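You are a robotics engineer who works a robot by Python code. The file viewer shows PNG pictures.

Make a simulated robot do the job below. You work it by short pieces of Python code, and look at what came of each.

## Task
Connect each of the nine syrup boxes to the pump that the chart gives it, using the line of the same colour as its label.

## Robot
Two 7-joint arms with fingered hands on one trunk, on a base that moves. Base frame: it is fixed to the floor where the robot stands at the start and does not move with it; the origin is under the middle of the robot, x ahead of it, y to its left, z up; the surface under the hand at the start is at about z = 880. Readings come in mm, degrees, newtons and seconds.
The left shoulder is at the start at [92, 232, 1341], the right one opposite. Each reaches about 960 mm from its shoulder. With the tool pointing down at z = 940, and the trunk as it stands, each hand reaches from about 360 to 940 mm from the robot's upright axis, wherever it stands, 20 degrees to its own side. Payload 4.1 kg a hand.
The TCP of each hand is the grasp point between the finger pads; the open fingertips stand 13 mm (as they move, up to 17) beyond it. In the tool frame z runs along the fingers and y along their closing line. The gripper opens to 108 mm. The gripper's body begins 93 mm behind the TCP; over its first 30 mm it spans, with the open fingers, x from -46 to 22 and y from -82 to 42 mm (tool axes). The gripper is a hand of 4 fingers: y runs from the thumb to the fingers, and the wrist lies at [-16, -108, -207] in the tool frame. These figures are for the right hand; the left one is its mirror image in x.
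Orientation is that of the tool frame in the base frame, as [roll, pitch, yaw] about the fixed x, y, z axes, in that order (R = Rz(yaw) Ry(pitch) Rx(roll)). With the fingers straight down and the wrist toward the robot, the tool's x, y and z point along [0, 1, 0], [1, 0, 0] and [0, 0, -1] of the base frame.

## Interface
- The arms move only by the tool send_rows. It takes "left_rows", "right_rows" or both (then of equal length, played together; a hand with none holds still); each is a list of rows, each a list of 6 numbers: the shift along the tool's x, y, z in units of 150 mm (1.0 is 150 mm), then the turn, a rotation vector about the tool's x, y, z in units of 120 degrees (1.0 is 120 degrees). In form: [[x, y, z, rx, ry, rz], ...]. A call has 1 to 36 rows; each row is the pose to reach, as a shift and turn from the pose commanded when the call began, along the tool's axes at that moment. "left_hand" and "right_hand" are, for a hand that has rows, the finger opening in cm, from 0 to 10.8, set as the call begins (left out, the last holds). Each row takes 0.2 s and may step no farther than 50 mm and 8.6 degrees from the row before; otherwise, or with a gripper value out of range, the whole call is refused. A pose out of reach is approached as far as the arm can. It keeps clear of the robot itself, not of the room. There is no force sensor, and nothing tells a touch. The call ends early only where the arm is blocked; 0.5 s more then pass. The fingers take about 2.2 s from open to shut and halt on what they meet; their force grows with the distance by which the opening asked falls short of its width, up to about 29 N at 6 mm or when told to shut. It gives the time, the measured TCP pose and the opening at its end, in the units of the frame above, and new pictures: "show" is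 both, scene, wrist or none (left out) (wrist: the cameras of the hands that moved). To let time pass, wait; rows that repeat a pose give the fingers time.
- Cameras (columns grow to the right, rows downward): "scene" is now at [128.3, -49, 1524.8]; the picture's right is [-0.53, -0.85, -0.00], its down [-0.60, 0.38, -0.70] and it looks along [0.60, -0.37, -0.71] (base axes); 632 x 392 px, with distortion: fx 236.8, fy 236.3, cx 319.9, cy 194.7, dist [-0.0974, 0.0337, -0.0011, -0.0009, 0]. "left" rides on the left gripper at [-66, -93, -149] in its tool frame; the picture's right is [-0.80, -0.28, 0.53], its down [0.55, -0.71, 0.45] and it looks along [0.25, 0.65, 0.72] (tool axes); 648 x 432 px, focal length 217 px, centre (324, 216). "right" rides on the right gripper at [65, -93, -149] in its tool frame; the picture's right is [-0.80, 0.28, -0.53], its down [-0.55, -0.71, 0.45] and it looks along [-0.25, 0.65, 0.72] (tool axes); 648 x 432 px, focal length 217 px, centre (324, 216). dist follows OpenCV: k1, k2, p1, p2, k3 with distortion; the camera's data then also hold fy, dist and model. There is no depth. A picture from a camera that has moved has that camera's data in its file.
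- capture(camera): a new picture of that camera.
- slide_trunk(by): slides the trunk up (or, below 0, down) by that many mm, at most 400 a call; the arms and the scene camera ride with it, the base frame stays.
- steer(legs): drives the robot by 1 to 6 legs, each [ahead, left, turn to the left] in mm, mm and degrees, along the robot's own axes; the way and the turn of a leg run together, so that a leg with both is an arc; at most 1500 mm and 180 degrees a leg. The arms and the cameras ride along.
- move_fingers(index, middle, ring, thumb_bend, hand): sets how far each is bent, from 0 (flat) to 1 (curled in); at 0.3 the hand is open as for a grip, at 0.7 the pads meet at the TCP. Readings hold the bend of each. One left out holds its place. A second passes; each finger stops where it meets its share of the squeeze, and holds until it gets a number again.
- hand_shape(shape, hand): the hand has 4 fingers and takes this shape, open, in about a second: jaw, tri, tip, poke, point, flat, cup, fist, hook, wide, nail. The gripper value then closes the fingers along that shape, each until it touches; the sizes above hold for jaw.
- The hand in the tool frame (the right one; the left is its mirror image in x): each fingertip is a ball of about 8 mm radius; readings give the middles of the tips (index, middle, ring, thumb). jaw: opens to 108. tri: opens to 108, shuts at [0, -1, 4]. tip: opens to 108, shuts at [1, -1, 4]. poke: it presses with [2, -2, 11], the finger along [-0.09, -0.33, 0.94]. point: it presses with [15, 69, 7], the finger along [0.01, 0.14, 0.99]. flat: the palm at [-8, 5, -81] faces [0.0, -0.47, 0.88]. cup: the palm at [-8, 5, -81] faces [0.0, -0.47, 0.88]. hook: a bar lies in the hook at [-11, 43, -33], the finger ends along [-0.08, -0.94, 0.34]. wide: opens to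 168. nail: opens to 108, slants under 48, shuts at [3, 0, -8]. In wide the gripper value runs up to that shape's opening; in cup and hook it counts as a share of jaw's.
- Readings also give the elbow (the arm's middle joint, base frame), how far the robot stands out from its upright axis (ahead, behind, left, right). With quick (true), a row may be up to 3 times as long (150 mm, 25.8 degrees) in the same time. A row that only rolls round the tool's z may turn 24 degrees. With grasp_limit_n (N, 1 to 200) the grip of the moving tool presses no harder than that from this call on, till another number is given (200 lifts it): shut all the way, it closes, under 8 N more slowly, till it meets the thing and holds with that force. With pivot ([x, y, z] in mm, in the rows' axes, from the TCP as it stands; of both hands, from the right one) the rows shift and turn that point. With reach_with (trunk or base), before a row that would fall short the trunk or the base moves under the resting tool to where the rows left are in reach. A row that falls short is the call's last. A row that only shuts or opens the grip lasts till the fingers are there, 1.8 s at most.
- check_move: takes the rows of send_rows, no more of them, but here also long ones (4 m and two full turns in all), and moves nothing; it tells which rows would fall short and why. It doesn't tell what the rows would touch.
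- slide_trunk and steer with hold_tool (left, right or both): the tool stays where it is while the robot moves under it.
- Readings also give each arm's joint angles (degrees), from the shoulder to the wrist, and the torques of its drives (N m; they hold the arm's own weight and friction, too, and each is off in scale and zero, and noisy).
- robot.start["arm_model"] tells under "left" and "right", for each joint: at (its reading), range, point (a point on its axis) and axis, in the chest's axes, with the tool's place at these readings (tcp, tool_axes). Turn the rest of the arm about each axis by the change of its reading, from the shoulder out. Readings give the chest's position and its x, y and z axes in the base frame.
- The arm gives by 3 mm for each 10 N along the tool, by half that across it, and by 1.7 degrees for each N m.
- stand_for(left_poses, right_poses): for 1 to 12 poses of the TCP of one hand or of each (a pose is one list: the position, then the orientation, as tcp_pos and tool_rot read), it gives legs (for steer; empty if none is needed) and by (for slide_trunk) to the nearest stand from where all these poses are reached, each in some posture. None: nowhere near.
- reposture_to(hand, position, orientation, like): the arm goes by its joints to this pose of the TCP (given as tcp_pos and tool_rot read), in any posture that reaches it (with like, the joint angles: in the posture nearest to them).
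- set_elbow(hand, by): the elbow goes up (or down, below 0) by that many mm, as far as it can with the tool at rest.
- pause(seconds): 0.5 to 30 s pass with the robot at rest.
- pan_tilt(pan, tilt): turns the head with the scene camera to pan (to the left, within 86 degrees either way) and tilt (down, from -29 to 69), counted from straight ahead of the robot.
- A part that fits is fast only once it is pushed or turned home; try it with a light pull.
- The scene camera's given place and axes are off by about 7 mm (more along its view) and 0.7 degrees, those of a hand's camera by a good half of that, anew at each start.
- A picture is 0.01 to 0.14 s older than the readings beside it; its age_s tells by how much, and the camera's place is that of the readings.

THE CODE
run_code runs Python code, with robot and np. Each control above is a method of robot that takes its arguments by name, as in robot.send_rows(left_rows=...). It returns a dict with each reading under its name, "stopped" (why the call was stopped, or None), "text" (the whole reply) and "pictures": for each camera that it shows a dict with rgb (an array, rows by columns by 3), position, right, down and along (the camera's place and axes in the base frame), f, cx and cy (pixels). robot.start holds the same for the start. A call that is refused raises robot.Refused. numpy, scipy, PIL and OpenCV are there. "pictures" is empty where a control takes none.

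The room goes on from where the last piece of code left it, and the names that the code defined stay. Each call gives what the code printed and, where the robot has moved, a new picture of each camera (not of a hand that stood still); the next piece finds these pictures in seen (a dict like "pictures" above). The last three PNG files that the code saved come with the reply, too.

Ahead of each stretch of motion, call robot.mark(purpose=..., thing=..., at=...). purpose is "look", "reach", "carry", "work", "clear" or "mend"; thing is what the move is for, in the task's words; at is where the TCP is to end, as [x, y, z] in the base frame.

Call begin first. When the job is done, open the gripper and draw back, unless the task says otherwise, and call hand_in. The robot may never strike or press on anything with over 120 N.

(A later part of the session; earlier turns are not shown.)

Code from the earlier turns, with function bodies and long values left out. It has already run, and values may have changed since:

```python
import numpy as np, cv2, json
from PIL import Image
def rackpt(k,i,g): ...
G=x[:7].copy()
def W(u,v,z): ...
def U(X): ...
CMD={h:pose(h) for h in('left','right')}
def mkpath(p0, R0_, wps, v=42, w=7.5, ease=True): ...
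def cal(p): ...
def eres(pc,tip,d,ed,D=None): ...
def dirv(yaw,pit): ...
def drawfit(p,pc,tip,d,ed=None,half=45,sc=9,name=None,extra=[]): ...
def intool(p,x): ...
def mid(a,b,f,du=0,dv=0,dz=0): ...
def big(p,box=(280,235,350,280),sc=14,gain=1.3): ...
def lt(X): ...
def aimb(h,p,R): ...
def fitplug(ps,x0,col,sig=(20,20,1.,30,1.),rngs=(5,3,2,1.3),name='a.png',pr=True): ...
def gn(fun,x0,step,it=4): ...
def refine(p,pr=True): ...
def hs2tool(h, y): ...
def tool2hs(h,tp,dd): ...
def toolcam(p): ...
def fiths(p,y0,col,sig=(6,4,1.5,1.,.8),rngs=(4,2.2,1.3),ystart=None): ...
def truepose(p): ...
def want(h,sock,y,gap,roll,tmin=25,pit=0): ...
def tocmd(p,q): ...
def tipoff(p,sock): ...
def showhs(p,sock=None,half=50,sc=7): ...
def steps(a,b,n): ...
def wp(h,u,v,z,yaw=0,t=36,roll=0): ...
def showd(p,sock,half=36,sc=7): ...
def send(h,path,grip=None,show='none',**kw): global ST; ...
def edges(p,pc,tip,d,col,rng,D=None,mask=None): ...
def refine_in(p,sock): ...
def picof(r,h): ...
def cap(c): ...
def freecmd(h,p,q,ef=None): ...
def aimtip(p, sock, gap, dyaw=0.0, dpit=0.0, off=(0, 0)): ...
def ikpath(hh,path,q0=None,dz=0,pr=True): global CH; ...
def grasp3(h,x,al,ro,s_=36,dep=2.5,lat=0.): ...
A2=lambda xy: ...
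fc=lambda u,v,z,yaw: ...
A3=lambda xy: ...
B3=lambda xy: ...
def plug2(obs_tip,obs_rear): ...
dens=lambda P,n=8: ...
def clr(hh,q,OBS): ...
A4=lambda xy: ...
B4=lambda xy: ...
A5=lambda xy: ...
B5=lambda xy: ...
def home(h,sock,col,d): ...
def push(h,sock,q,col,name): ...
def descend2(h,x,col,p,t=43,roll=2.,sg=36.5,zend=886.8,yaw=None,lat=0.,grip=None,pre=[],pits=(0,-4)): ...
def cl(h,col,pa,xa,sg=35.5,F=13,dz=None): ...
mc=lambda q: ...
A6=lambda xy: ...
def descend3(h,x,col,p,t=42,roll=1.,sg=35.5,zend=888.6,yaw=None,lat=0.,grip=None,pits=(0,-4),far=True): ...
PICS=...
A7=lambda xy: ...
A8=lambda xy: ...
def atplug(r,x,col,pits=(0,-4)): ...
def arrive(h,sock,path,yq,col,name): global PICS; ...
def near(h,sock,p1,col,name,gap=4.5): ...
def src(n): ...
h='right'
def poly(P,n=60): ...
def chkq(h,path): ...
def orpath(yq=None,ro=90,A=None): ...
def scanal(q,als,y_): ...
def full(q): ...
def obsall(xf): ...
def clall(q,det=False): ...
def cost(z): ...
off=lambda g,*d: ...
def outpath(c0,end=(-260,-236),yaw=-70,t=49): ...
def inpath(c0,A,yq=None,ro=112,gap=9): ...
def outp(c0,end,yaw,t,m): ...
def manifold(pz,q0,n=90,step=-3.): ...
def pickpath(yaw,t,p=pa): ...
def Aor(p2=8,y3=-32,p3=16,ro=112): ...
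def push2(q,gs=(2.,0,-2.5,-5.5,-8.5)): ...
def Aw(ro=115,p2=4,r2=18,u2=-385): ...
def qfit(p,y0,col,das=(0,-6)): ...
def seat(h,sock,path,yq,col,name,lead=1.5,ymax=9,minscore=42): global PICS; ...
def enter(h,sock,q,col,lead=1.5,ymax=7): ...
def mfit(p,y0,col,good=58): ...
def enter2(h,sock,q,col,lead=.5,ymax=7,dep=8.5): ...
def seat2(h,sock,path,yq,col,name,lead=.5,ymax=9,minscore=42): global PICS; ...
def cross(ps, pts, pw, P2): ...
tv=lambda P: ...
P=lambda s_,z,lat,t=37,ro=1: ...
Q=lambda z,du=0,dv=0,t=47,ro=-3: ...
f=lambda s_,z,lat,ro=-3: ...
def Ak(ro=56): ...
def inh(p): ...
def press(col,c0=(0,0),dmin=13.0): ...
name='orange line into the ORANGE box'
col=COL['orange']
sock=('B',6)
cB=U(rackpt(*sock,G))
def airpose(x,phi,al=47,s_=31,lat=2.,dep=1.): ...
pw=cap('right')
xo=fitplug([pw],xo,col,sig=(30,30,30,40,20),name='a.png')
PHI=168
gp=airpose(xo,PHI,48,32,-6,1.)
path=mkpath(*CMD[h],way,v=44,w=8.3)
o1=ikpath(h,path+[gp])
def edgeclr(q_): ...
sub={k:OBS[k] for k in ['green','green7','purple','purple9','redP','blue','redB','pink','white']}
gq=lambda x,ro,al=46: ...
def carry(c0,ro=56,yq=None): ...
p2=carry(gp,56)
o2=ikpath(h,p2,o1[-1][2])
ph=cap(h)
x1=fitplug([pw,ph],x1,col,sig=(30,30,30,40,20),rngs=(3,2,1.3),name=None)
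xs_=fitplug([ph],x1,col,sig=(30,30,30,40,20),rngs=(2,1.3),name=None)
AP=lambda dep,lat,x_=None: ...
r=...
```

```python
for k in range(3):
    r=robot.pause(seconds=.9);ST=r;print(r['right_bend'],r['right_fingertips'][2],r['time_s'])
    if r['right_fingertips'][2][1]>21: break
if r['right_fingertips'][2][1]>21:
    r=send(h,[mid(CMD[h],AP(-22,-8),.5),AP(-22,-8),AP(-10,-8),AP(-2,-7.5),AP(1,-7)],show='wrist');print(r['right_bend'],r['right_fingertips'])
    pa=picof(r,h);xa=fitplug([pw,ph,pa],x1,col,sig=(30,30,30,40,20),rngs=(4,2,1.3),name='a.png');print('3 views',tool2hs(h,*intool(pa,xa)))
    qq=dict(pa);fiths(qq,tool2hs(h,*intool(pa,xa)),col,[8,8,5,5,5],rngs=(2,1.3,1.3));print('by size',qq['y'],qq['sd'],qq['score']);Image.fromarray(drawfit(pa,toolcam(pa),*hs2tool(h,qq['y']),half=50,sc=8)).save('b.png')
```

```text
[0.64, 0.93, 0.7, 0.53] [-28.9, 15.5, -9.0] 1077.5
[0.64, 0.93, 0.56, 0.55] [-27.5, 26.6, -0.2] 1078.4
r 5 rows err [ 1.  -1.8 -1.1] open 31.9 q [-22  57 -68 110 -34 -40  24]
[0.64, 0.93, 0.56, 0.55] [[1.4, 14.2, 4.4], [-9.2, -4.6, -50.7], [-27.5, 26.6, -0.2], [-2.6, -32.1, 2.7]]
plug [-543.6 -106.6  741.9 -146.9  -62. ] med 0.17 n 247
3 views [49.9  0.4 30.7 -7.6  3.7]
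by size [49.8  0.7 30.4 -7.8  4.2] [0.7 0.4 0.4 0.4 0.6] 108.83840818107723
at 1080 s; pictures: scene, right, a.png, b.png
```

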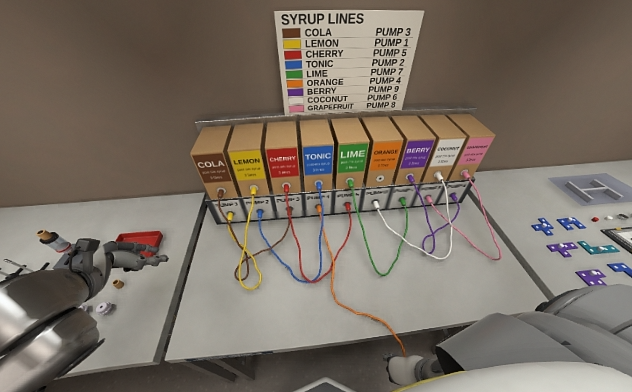

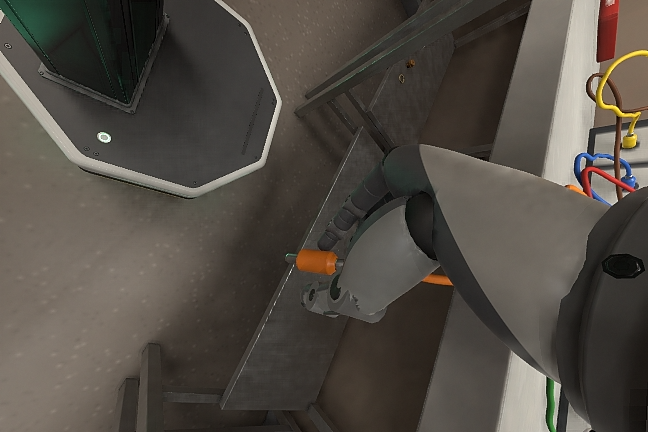

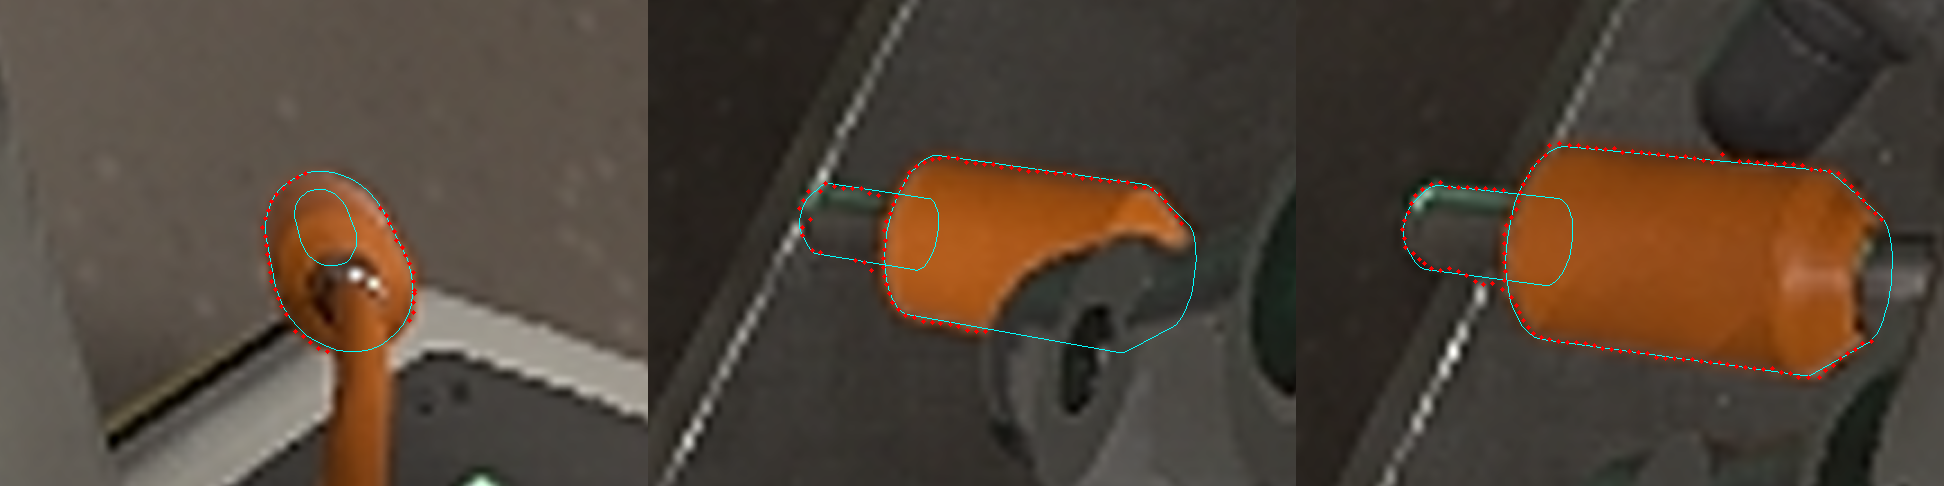

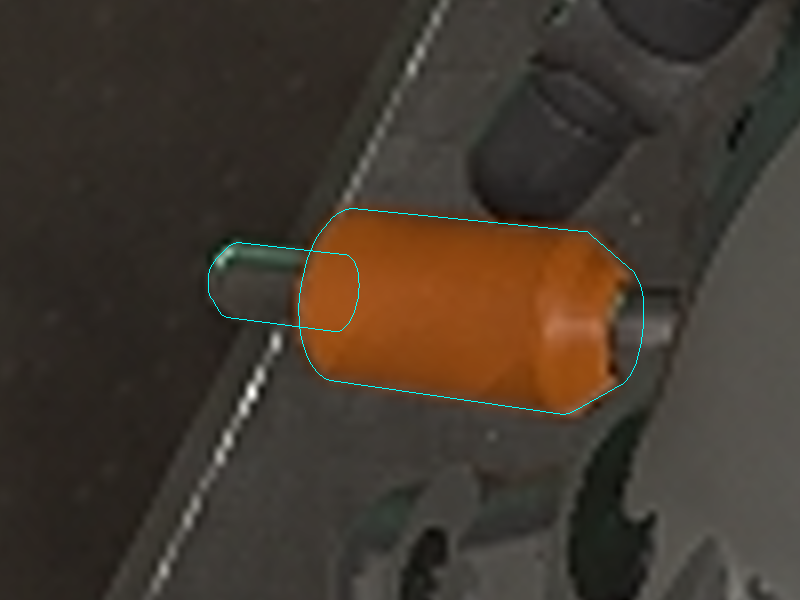

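```python
def tsh(dy=0,dup=0,ds=0,al=50):
    a=np.radians(al);c=CMD[h];return (c[0]+c[1]@(np.array([0,dy,0])+dup*np.array([np.sin(a),0,-np.cos(a)])+ds*np.array([np.cos(a),0,np.sin(a)])),c[1])
def hrel(p):
    a=np.radians(p['y'][0]);m_=p['tips'][[0,3]].mean(0)-[0,0,4];return round(p['y'][4]-m_@np.array([np.sin(a),0,-np.cos(a)]),1)
c=tsh(-4.2,2.2,-1.5)
r=send(h,[mid(CMD[h],c,.6),c],grasp_limit_n=14)
r=robot.move_fingers(thumb_bend=.615,hand=h);ST=r;print(r['right_bend'],r['right_fingertips'])
Rb=cap(h);fiths(Rb,np.array([50,0,32,-3.3,1.5]),col,[8,8,5,3,4]);y=Rb['y'];print(y,Rb['sd'],round(Rb['score']),'hrel',hrel(Rb));Image.fromarray(drawfit(Rb,toolcam(Rb),*hs2tool(h,y),half=50,sc=8)).save('b.png')
```

```text
r 2 rows err [ 2.2 -1.1 -0.7] open 31.9 q [-22  58 -69 111 -35 -40  24]
[0.64, 0.93, 0.56, 0.62] [[1.4, 14.2, 4.4], [-9.2, -4.6, -50.7], [-27.5, 26.6, -0.2], [-1.1, -20.2, 3.0]]
[49.3 -1.3 35.5  0.  -3.8] [0.8 0.5 0.4 0.5 0.8] 89 hrel -4.1
at 1082 s; pictures: scene, right, b.png
```

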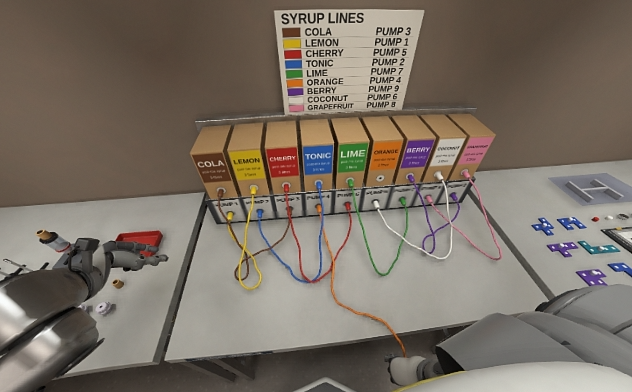

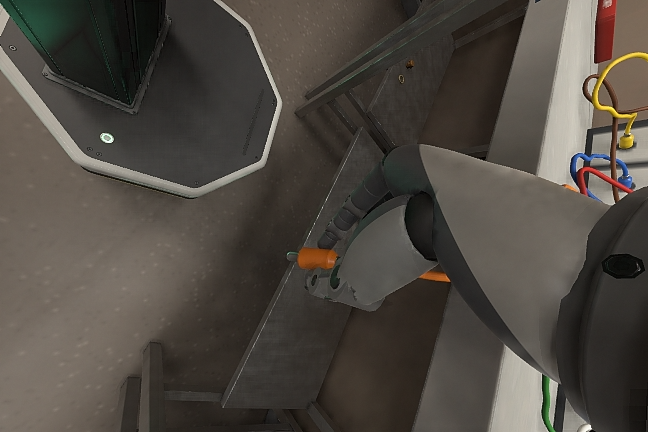

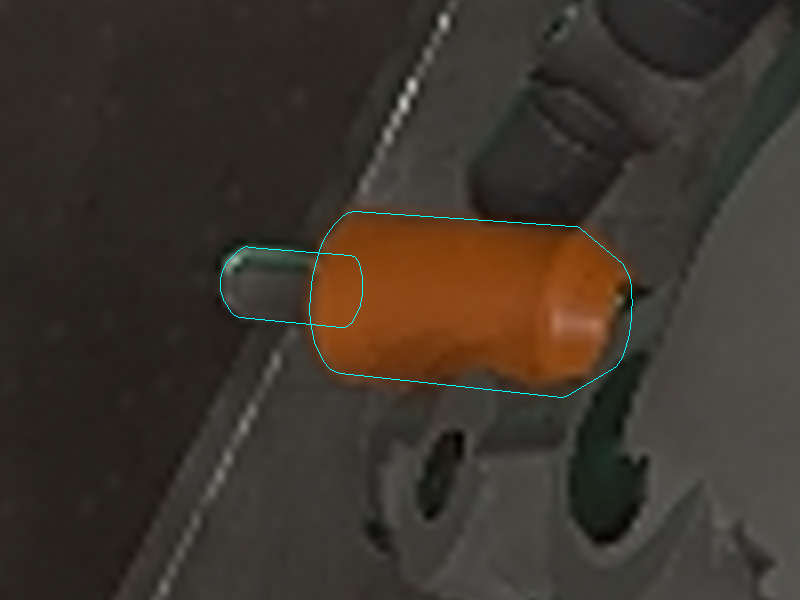

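```python
for y4 in (3,1,-1):
    qq=dict(Rb);fiths(qq,np.array([50,0,32,-3.1,y4]),col,[8,8,5,.4,3],rngs=(2,1.3,1.3));print(qq['y'],round(qq['score']),hrel(qq))
    if y4==1: q1=qq
print('if it had not moved',tool2hs(h,*intool(Rb,xa)))
Image.fromarray(showhs(q1,half=40,sc=12)).save('b.png')
```

```text
[50.4  0.2 32.9 -2.8  0.2] 87 -0.1
[50.4 -0.2 33.  -2.7  0.1] 88 -0.2
[49.8 -0.  32.9 -2.8 -0.1] 88 -0.4
if it had not moved [50.1  0.4 32.  -3.4  0.2]
at 1082 s; pictures: b.png
```

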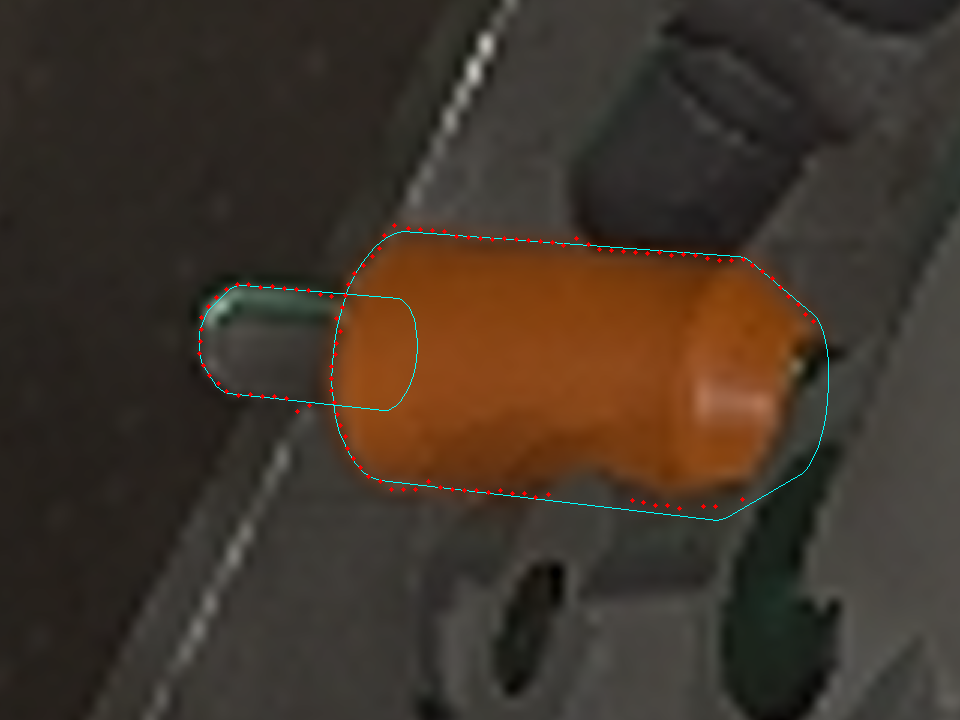

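```python
r=send(h,[tsh(0,-1.8,0)])
r=robot.move_fingers(thumb_bend=.70,hand=h);ST=r;print(r['right_bend'],r['right_fingertips'])
Rb=cap(h);y=mfit(Rb,[50,0,32.5,0,1],col,75);print(y,Rb['alts'],'hrel',hrel(Rb),'apart',np.linalg.norm(Rb['tips'][0]-Rb['tips'][3]));Image.fromarray(showhs(Rb,half=40,sc=9)).save('a.png')
r=robot.move_fingers(ring=.735,hand=h);ST=r;print(r['right_bend'],r['right_fingertips'])
Rb=cap(h);y=mfit(Rb,y,col,75);print(y,Rb['alts'],'hrel',hrel(Rb),'apart',np.linalg.norm(Rb['tips'][0]-Rb['tips'][3]));Image.fromarray(showhs(Rb,half=40,sc=9)).save('b.png')
tp,dd=hs2tool(h,y);rt=np.array(r['right_fingertips'][2]);e=rt-tp;s_=-(e@dd);print('ring along',s_,'offset from axis',e+s_*dd,np.linalg.norm(e+s_*dd))
```

```text
r 1 rows err [ 1.1 -0.5 -0.2] open 19.7 q [-22  58 -69 111 -35 -40  24]
[0.57, 0.93, 0.56, 0.71] [[0.1, 22.5, 6.0], [-9.2, -4.6, -50.7], [-27.5, 26.6, -0.2], [0.7, -7.5, 2.7]]
[51.2  0.7 33.2  7.3  3.2] [(76, 51.2), (74, 50.7)] hrel 3.1 apart 30.18691769624716
[0.59, 0.93, 0.71, 0.7] [[0.0, 19.6, 5.3], [-9.2, -4.6, -50.7], [-28.6, 7.2, -2.8], [0.5, -11.0, 4.7]]
[50.4  0.4 32.8  4.1  3.3] [(77, 50.7), (77, 50.4)] hrel 3.7 apart 30.609965697465263
ring along 56.310162637245185 offset from axis [-16.1   3.2  13.3] 21.19602341566549
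at 1084 s; pictures: scene, right, a.png, b.png
```

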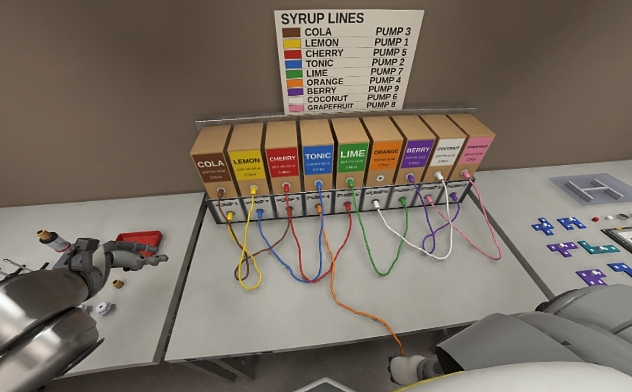

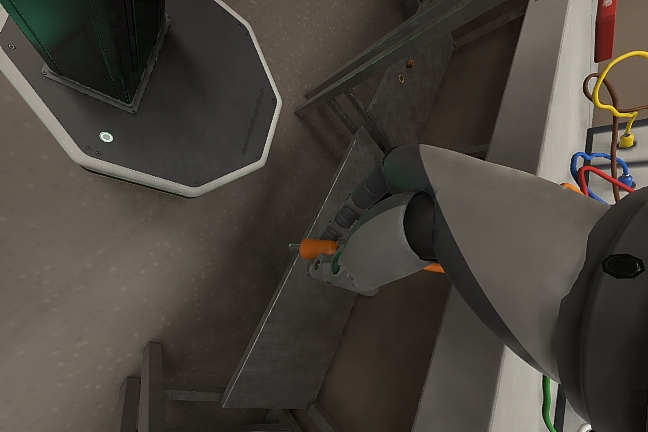

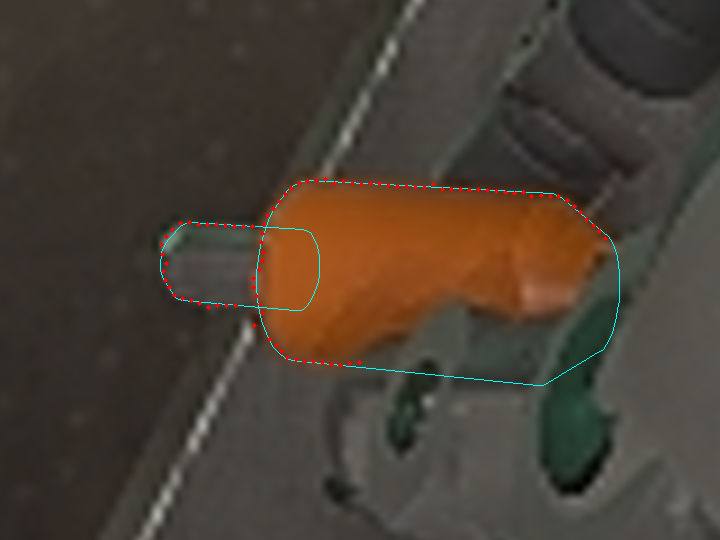

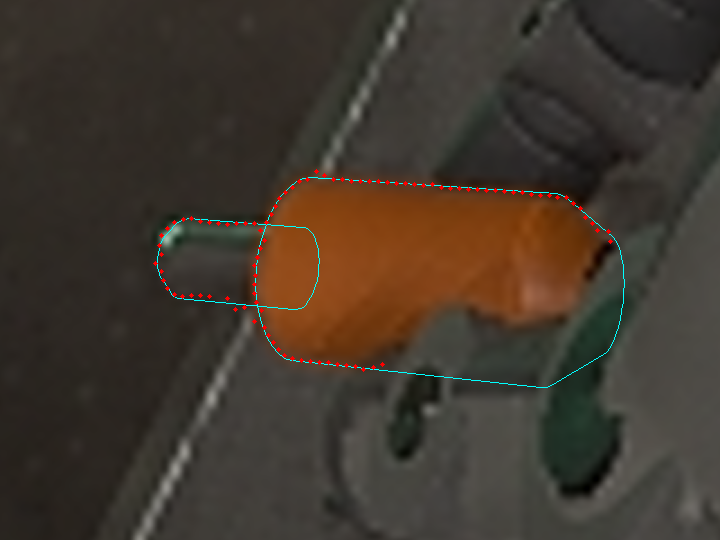

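```python
r=robot.move_fingers(ring=.775,hand=h);ST=r;print(r['right_bend'],r['right_fingertips'])
Rb=cap(h);y=mfit(Rb,y,col,75);print(y,Rb['alts'],'hrel',hrel(Rb),'apart',np.linalg.norm(Rb['tips'][0]-Rb['tips'][3]));Image.fromarray(showhs(Rb,half=40,sc=9)).save('b.png')
tp,dd=hs2tool(h,y);rt=np.array(r['right_fingertips'][2]);e=rt-tp;s_=-(e@dd);print('ring along',s_,'offset from axis',e+s_*dd,np.linalg.norm(e+s_*dd))
yq=y+[-4,0,0,0,0];gq=lambda x,ro,al=46:grasp3(h,np.array(x,float),al,ro,32.8,3.,4.)
path=carry(CMD[h],56,yq);print(len(path),chkq(h,path+[aimb(h,*want(h,sock,yq,-18,56))]));o2=ikpath(h,path);print(min(edgeclr(q_)[0] for q_ in path),min(mc(q_) for q_ in path))
```

```text
[0.6, 0.93, 0.76, 0.68] [[-0.5, 18.7, 4.8], [-9.2, -4.6, -50.7], [-27.3, -7.9, -11.8], [0.5, -11.0, 4.7]]
[49.8 -0.3 32.8  3.3  3.2] [(82, 49.8), (81, 49.7)] hrel 3.7 apart 29.716998502540594
ring along 62.40952151301918 offset from axis [-10.7 -11.3   8.9] 17.935465678897746
30 (True, 'every row is in reach')
max err 0 bad rows [] min margin 7 last [18, 3, 31, 111, 8, -95, 117]
28 -111
at 1085 s; pictures: scene, b.png
```

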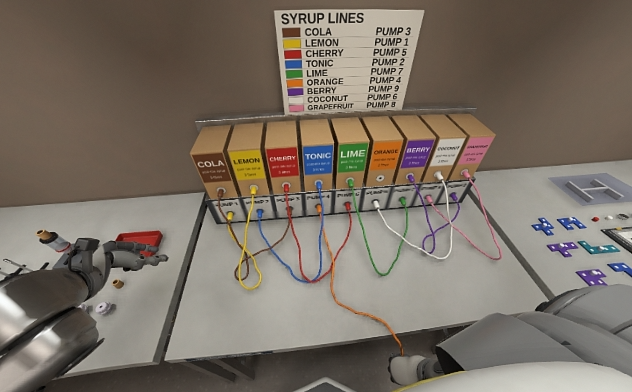

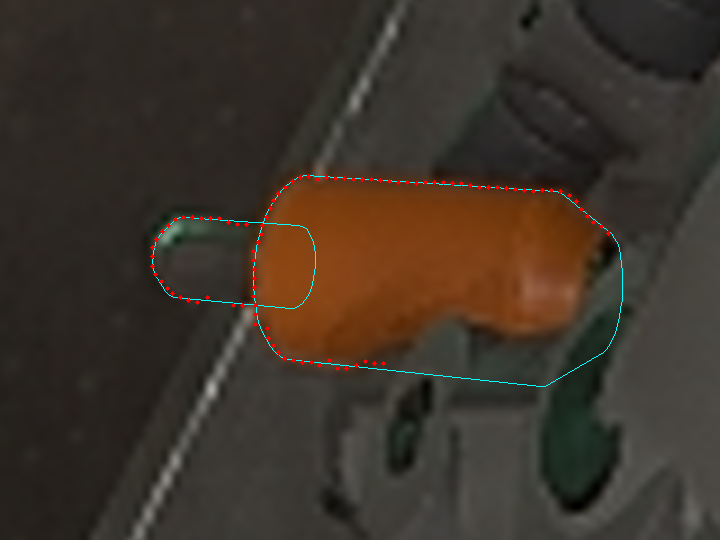

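```python
print(min(min(v[0] for k,v in clr(h,q_,sub).items() if k!='table') for q_ in path))
d,p3=seat2(h,sock,path,yq,col,name);print(d)
Image.fromarray(np.hstack([showhs(p,sock,half=36,sc=7) for p in PICS[:2]])).save('a.png')
Image.fromarray(showd(p3,sock,sc=9) if p3.get('insock') else showhs(p3,sock,half=36,sc=10)).save('c.png')
if p3.get('insock'): yy,e=inh(p3)
```

```text
34
r 30 rows err [ 0.4 -0.4  0.7] open 10.2 q [  3  33   2 115  27 -80 152]
t 1091.7 y [24.8 -7.8 31.9  2.1  2.5] score [(16, 43.2), (16, 41.5), (11, 43.4), (19, 38.8), (15, 48.3), (13, 41.3), (18, 34.7), (21, 24.8)] tip off [-13.5  -3.6   8.7] [-13.5  18.1]
[0.63, 0.93, 0.77, 0.7] [[1.1, 15.4, 4.8], [-9.2, -4.6, -50.7], [-27.7, -7.5, -14.4], [1.2, -10.0, 3.6]]
fit
at 1092 s; pictures: scene, right, a.png, c.png
```

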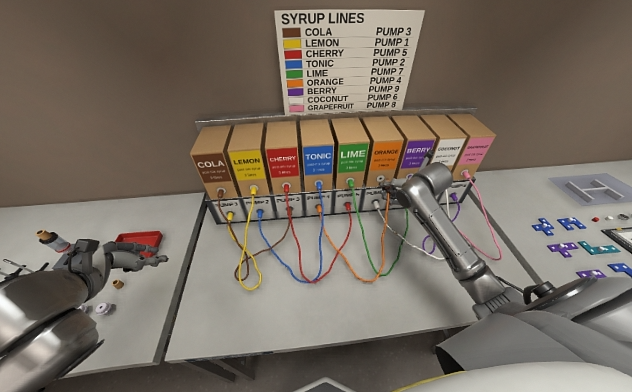

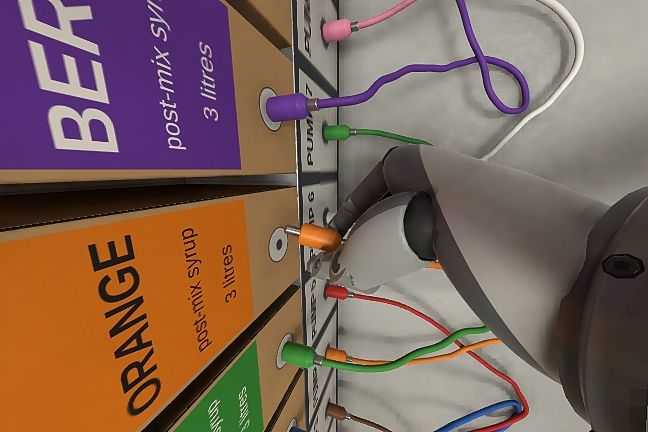

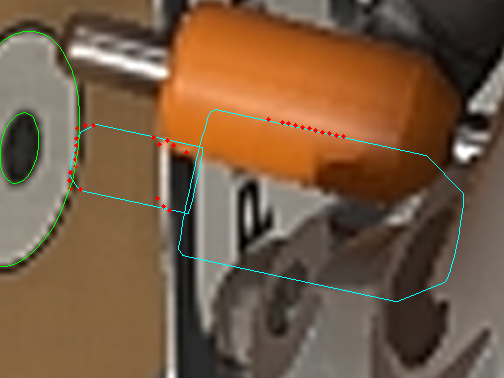

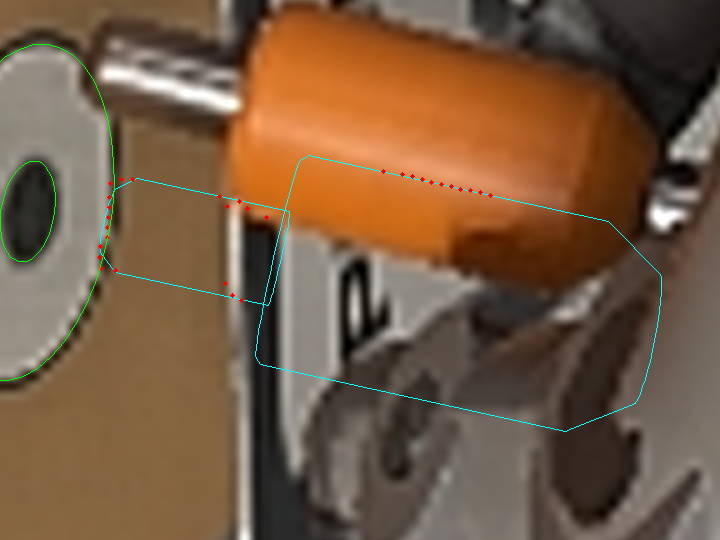

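```python
p1=PICS[0];p2_=cap(h);refine(p2_,False)
def widefit(p,Y):
    out=[]
    for y0 in Y:
        qq=dict(p);fiths(qq,np.array(y0,float),col,[10,10,6,5,6],rngs=(5,3,2,1.3));out.append((qq['score'],qq))
    out.sort(key=lambda a:-a[0]);return out
o_=widefit(p1,[[al,0,32,yy_,hz] for al in (32,42) for yy_,hz in ((4,16),(8,12),(0,22))])
for s_,qq in o_[:3]: print(round(s_),qq['y'],qq['sd'],*tipoff(qq,sock))
q1=o_[0][1];o2_=widefit(p2_,[q1['y'],q1['y']+[-6,0,0,0,2]]);q2=o2_[0][1];print(round(q2['score']),q2['y'],*tipoff(q2,sock),q2['t'])
Image.fromarray(np.hstack([showhs(p,sock,half=40,sc=8) for p in (q1,q2)])).save('a.png')
ps=seen['scene'];Image.fromarray(big(ps,(355,160,445,230),12,1.3)).save('b.png')
```

```text
93 [32.4 -0.4 34.2  5.8 17.1] [1.  0.7 0.4 0.4 0.6] [-12.8 -17.    8.3] [-11.2   7.8]
83 [33.5  0.  33.8  5.8 17.2] [1.1 0.7 0.4 0.4 0.6] [-12.7 -16.7   7.7] [-10.5   6.8]
82 [33.1 -0.7 34.1  6.2 16.7] [1.  0.6 0.4 0.4 0.6] [-12.6 -16.5   7.7] [-10.4   7.6]
93 [32.  -0.6 34.3  5.7 17.4] [-12.6 -17.5   8.5] [-11.4   8.2] 1091.8
at 1092 s; pictures: a.png, b.png
```

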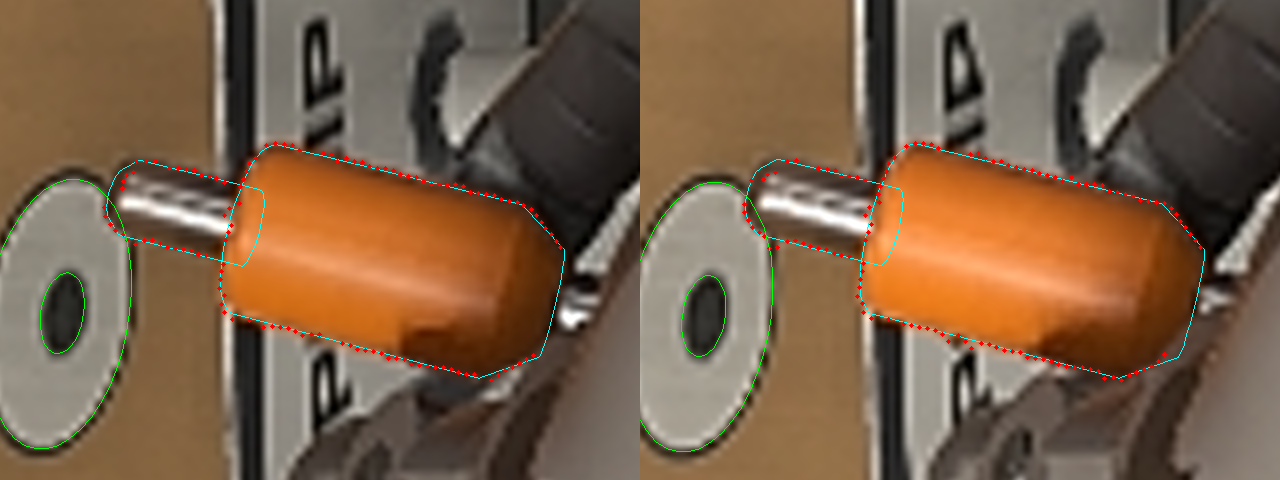

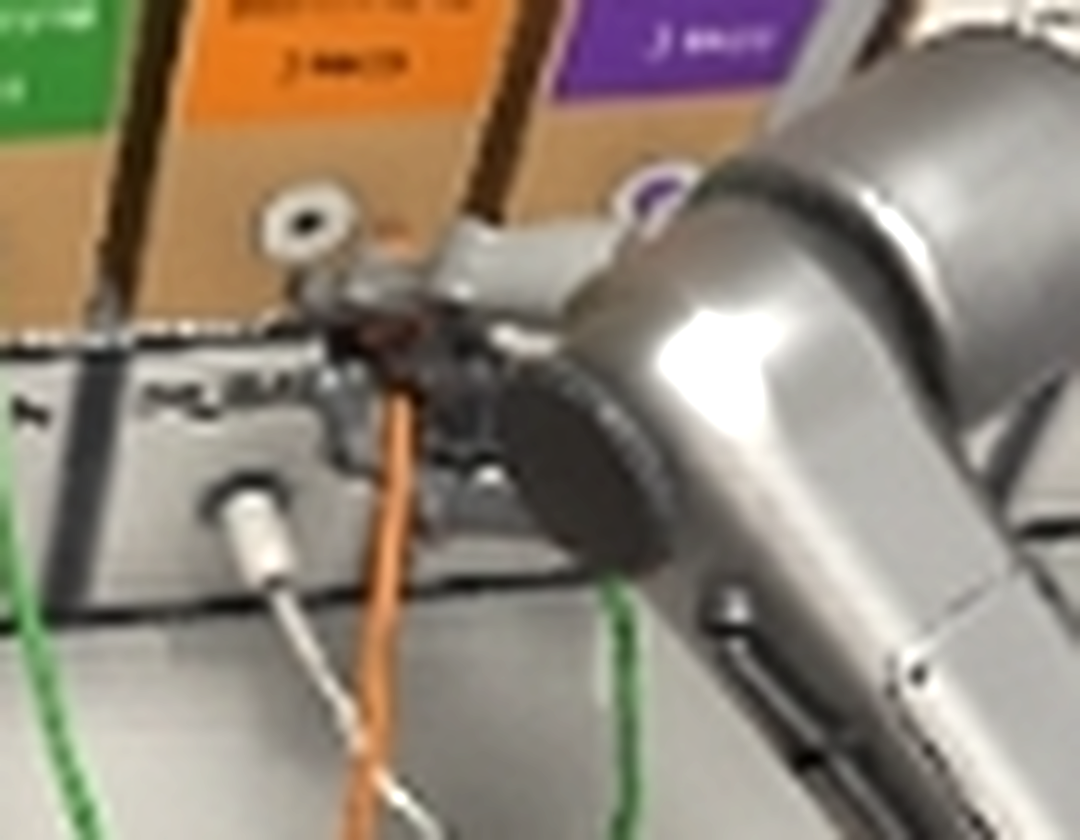

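```python
o,an=tipoff(q2,sock);tg=aimtip(q2,sock,3.5)
robot.mark(purpose='mend',thing=name,at=list(map(float,aimtip(q2,sock,-3)[0])))
c_=CMD[h];pre_=aimtip(q2,sock,6.5)
r=send(h,[mid(c_,pre_,k) for k in (.1,.3,.55,.8,1)]+[mid(pre_,tg,.6),tg],show='wrist');q3=picof(r,h);refine_in(q3,sock)
o_=widefit(q3,[q2['y'],q2['y']+[-5,0,0,0,3],q2['y']+[5,0,0,0,-3]]);q3=o_[0][1]
for s_,qq in o_: print(round(s_),qq['y'],*tipoff(qq,sock))
Image.fromarray(showhs(q3,sock,half=36,sc=12)).save('a.png');print(r['right_fingertips'])
```

```text
r 7 rows err [ 0.2 -2.5  0.6] open 8.9 q [  5  32   1 113  25 -80 153]
97 [29.8 -1.8 34.9  5.8 17. ] [-4.2 -2.1  2.5] [-12.6  10.4]
78 [35.1  1.4 33.6  6.6 15.8] [-3.  -0.1 -2.1] [-9.9  4.9]
69 [34.5 -2.9 33.9  6.9 15.7] [-2.9  0.9 -0.1] [-7.9  8.7]
[[1.1, 15.4, 4.8], [-9.2, -4.6, -50.7], [-27.7, -7.5, -14.4], [0.3, -9.1, 3.9]]
at 1094 s; pictures: scene, right, a.png
```

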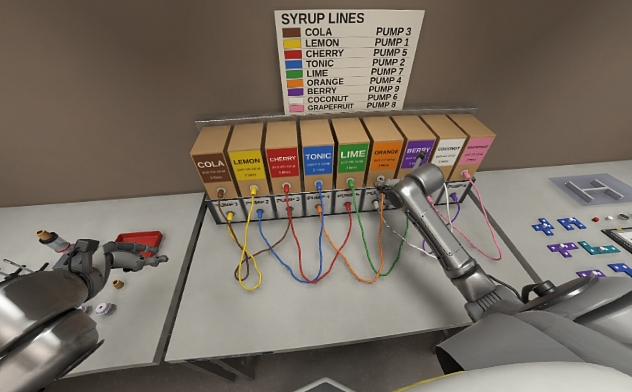

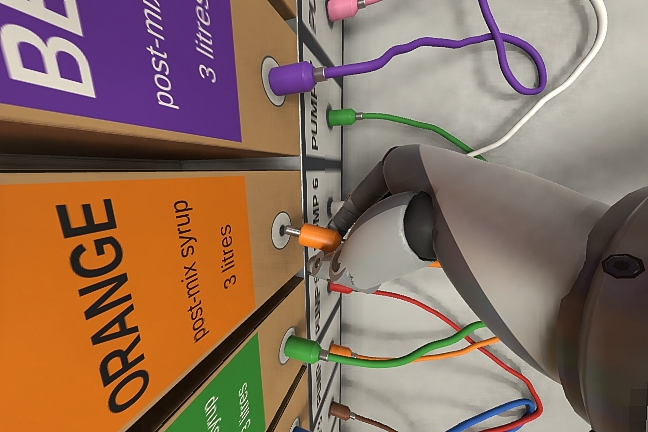

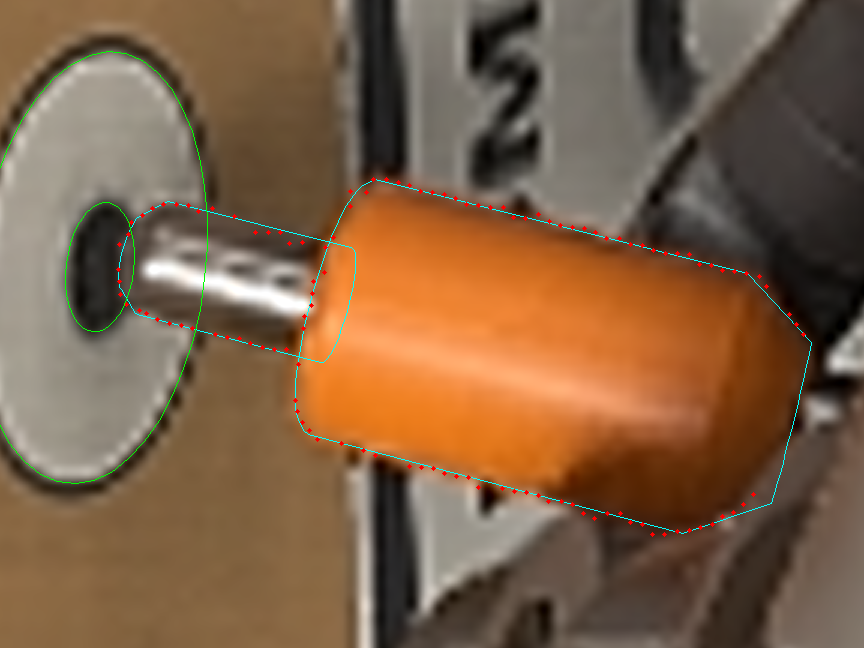

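```python
q3['y']=q3['y']*.6+q2['y']*.4;o,an=tipoff(q3,sock);print(o,an)
r=send(h,[aimtip(q3,sock,3),aimtip(q3,sock,1.6)],show='wrist');q4=picof(r,h);refine_in(q4,sock)
qq=dict(q4);fiths(qq,q3['y'],col,[2,2,1.5,.6,1],rngs=(2,1.3));q4['y']=qq['y']*.5+q3['y']*.5;o,an=tipoff(q4,sock);print(qq['y'],round(qq['score']),o,an)
if np.hypot(o[1],o[2])<3:
    f=lambda g:aimtip(q4,sock,g,0,0,(o[1]*.15,o[2]*.15))
    r=send(h,[f(1.2),f(0),f(-1.5),f(-2.8),f(-3.6)],show='wrist');q5=picof(r,h);refine_in(q5,sock)
    o_=widefit(q5,[q4['y'],q4['y']+[0,0,-3,0,0],q4['y']+[3,0,-1,0,-1]]);q5=o_[0][1]
    for s_,qq in o_: print(round(s_),qq['y'],*tipoff(qq,sock))
    Image.fromarray(np.hstack([big(q4,(262,205,342,265),8,1.3),big(q5,(262,205,342,265),8,1.3)])).save('b.png');Image.fromarray(showhs(q5,sock,half=36,sc=12)).save('a.png')
```

```text
[-4.1 -1.9  2.1] [-12.1   9.5]
r 2 rows err [-0.3 -1.4  2.1] open 8.9 q [  5  32   0 112  25 -79 153]
[30.  -1.7 34.8  5.7 17.1] 97 [-2.2 -0.   1.2] [-12.4   9.8]
r 5 rows err [ 0.3 -2.   2.6] open 8.9 q [  6  32   0 111  25 -79 152]
71 [38.   0.3 32.   6.6 16. ] [ 4.2  3.6 -5.2] [-6.9  4.1]
66 [38.4 -0.  31.9  6.6 15.9] [ 4.3  3.9 -5.2] [-6.4  4.1]
65 [38.1  0.2 32.1  6.7 15.7] [ 4.4  3.8 -5.4] [-6.8  4.1]
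at 1096 s; pictures: scene, right, b.png, a.png
```

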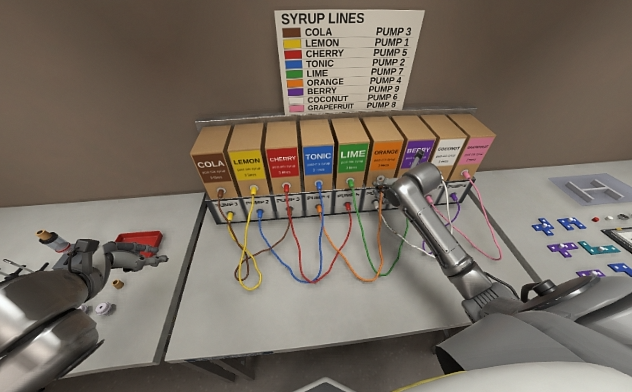

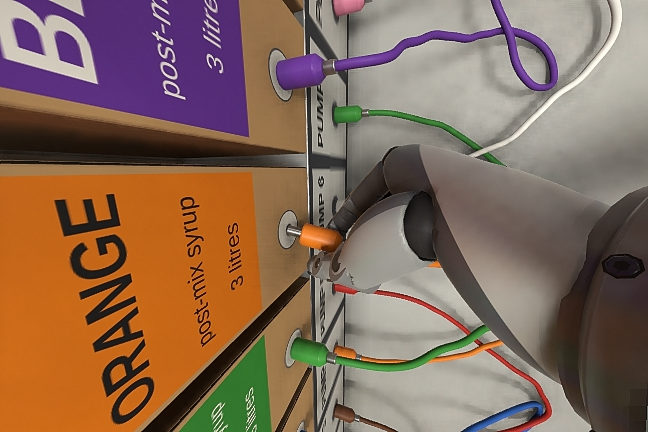

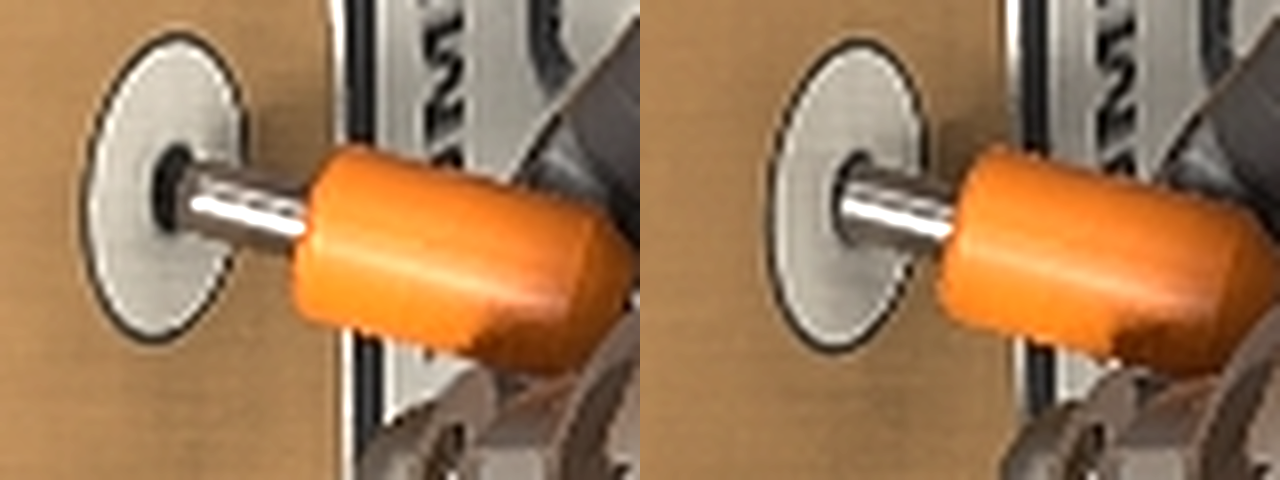

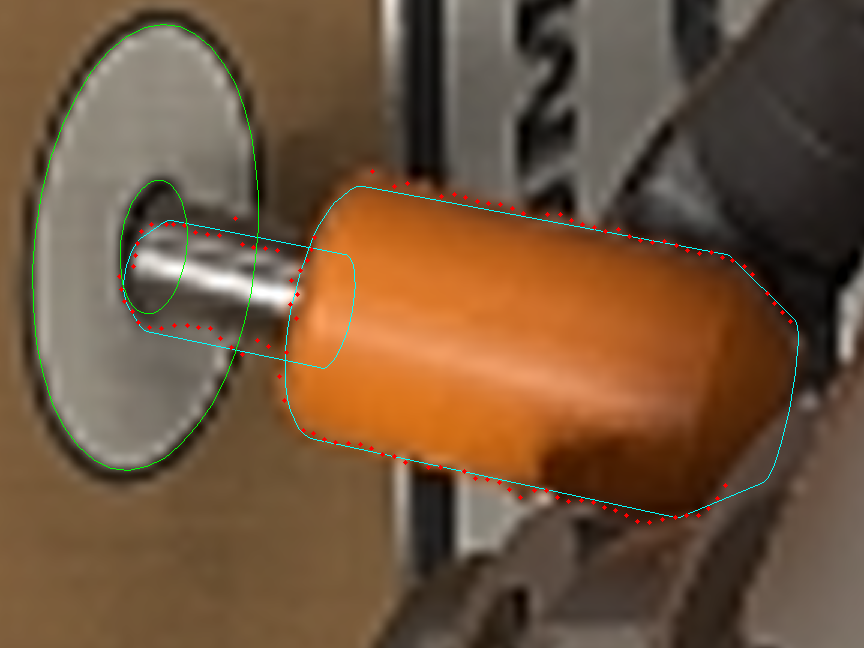

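```python
def sockfit(p,z0,sg=(3,1,1,6,6)):
    pc=cal(p);c=U(rackpt(*sock,G));z=np.array(z0,float);z0=z.copy();z0[1:3]=0;sg=np.array(sg,float)
    def tipd(z): d=dirv(z[3],z[4]);return W(*(c+[0,z[1],z[2]]))+d*z[0],d
    for rng in(3,2,1.3):
        ed=edges(p,pc,*tipd(z),col,rng);ed[1]=(ed[1][0][:0],ed[1][1][:0]);n=len(ed[0][0]);m=np.arange(n+5)<n;sc=max(.45,.3*rng)
        z,C,rr=gn(lambda z:(np.r_[eres(pc,*tipd(z),ed)/sc,(z-z0)/sg],m),z,.02,3)
    p['dz']=(z,tipd(z),ed);p['insock']=True;print('depth',z.round(1),'sd',np.sqrt(np.diag(C)).round(1),'score',round(np.exp(-.5*(rr[:n]*sc/.35)**2).sum()));return z
z=sockfit(q5,[2.7,0,0,-12,9.5]);yy,e=inh(q5)
Image.fromarray(showd(q5,sock,half=36,sc=12)).save('a.png')
```

```text
depth [  2.8   1.4   0.2 -10.8  11.5] sd [0.3 0.4 0.8 0.6 1.6] score 62
in hand [30.7 -3.7 33.9  5.6 17.5] pinch centre rel socket [-24.5  22.2 -13.3] apart 24.5
at 1096 s; pictures: a.png
```

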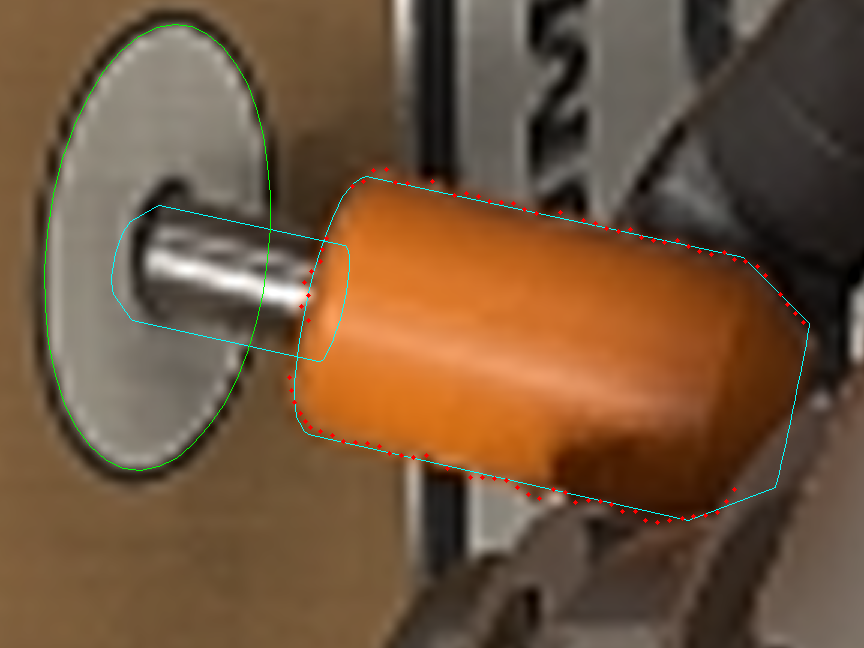

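```python
Pc=np.array([-27.4,5,-33.5]);t_,R_t=truepose(q5);uc=U(t_+R_t@Pc)[0];print('ring contact',U(t_+R_t@Pc)-cB)
gf=grasp3(h,np.array([*cB,0,0]),50,56,30,0.,1.);gf=off(gf,uc+.8-U(gf[0]+gf[1]@Pc)[0],0,0);print('pinch final',U(gf[0]+gf[1]@[0,0,4.])-cB)
gfc=tocmd(q5,gf);print(chkq(h,[mid(CMD[h],gfc,k) for k in(.3,.6,1)]+[off(gfc,10,0,0)]),clr(h,gfc,sub))
r=robot.move_fingers(thumb_bend=.57,hand=h);ST=r;print(r['right_bend'],r['right_fingertips'])
c_=CMD[h];r=send(h,[mid(c_,gfc,k,du=.6) for k in (.06,.16,.28,.4,.5,.58)],show='wrist');q6=picof(r,h);refine_in(q6,sock)
z=sockfit(q6,[4,0,0,-5,5]);yy,e=inh(q6)
Image.fromarray(showd(q6,sock,half=36,sc=12)).save('a.png')
```

```text
ring contact [-71.2  16.2 -11.4]
pinch final [-24.1   0.6   0.8]
(True, 'every row is in reach') {'green': (91, 0), 'green7': (116, 7), 'purple': (41, 8), 'purple9': (178, 14), 'redP': (149, 5), 'blue': (199, 1), 'redB': (310, 1), 'pink': (197, 8), 'white': (92, 5), 'table': (154, 13), 'rack': (16, 5)}
[0.63, 0.93, 0.77, 0.55] [[1.1, 15.4, 4.8], [-9.2, -4.6, -50.7], [-27.7, -7.5, -14.4], [-2.0, -27.0, 3.0]]
r 6 rows err [-1.  -3.2  2.4] open 26.7 q [  5  32   2 112  24 -78 153]
depth [ 4.3 -0.3 -0.1  0.6  6.3] sd [1.2 0.8 1.  2.4 4.8] score 12
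in hand [45.4 -5.5 28.7  5.   9.1] pinch centre rel socket [-24.2  13.2   0.9] apart 42.6
at 1099 s; pictures: scene, right, a.png
```

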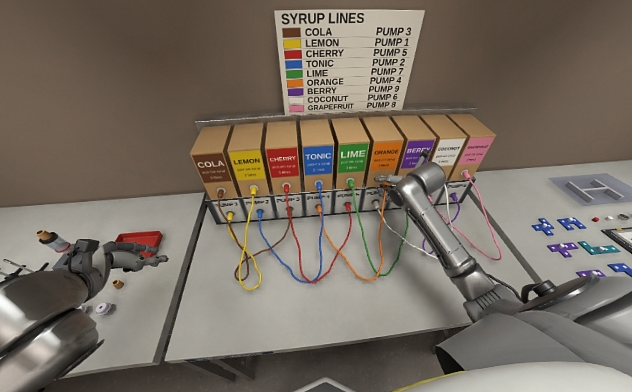

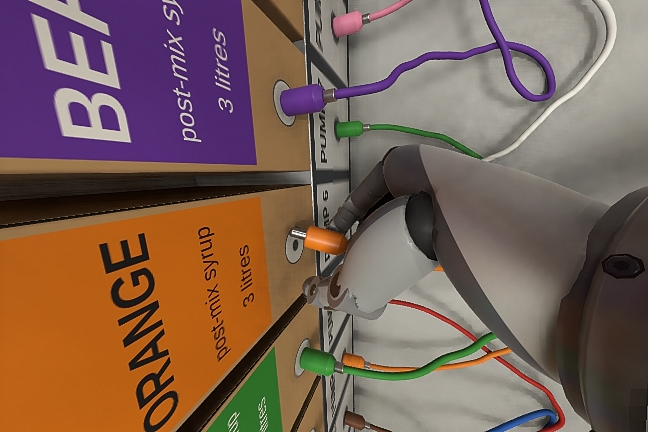

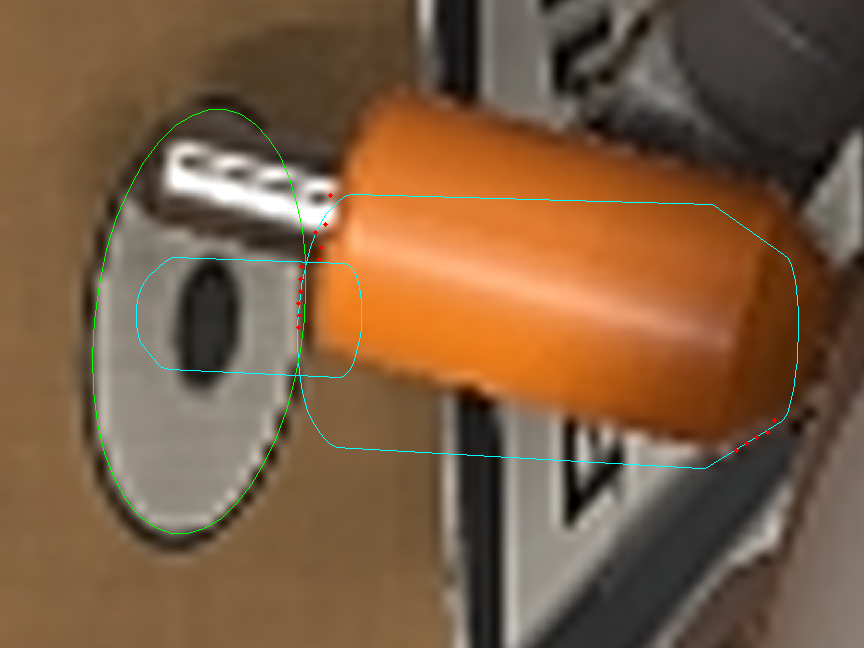

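```python
o_=widefit(q6,[[al,-2,30,5.8,17] for al in (26,31,36)])
for s_,qq in o_: print(round(s_),qq['y'],*tipoff(qq,sock))
q7=o_[0][1];Image.fromarray(showhs(q7,sock,half=36,sc=12)).save('a.png')
o,an=tipoff(q7,sock);tg=aimtip(q7,sock,4,-an[0],-an[1]);print(chkq(h,steps(CMD[h],tg,6)+[aimtip(q7,sock,-6,-an[0],-an[1])]),clr(h,aimtip(q7,sock,-6,-an[0],-an[1]),sub))
```

```text
82 [36.2  3.1 27.4  4.4 17.3] [ -0.7 -12.4   4.2] [-11.9   4.3]
75 [37.5  3.2 27.3  4.8 16.7] [ -0.2 -11.7   3.1] [-10.8   3.4]
71 [36.   2.  27.9  5.1 16.3] [ -0.1 -11.8   3.5] [-11.4   5.3]
(True, 'every row is in reach') {'green': (73, 0), 'green7': (118, 7), 'purple': (43, 9), 'purple9': (179, 14), 'redP': (132, 5), 'blue': (184, 0), 'redB': (295, 0), 'pink': (199, 8), 'white': (84, 5), 'table': (147, 5), 'rack': (12, 5)}
at 1099 s; pictures: scene, a.png
```

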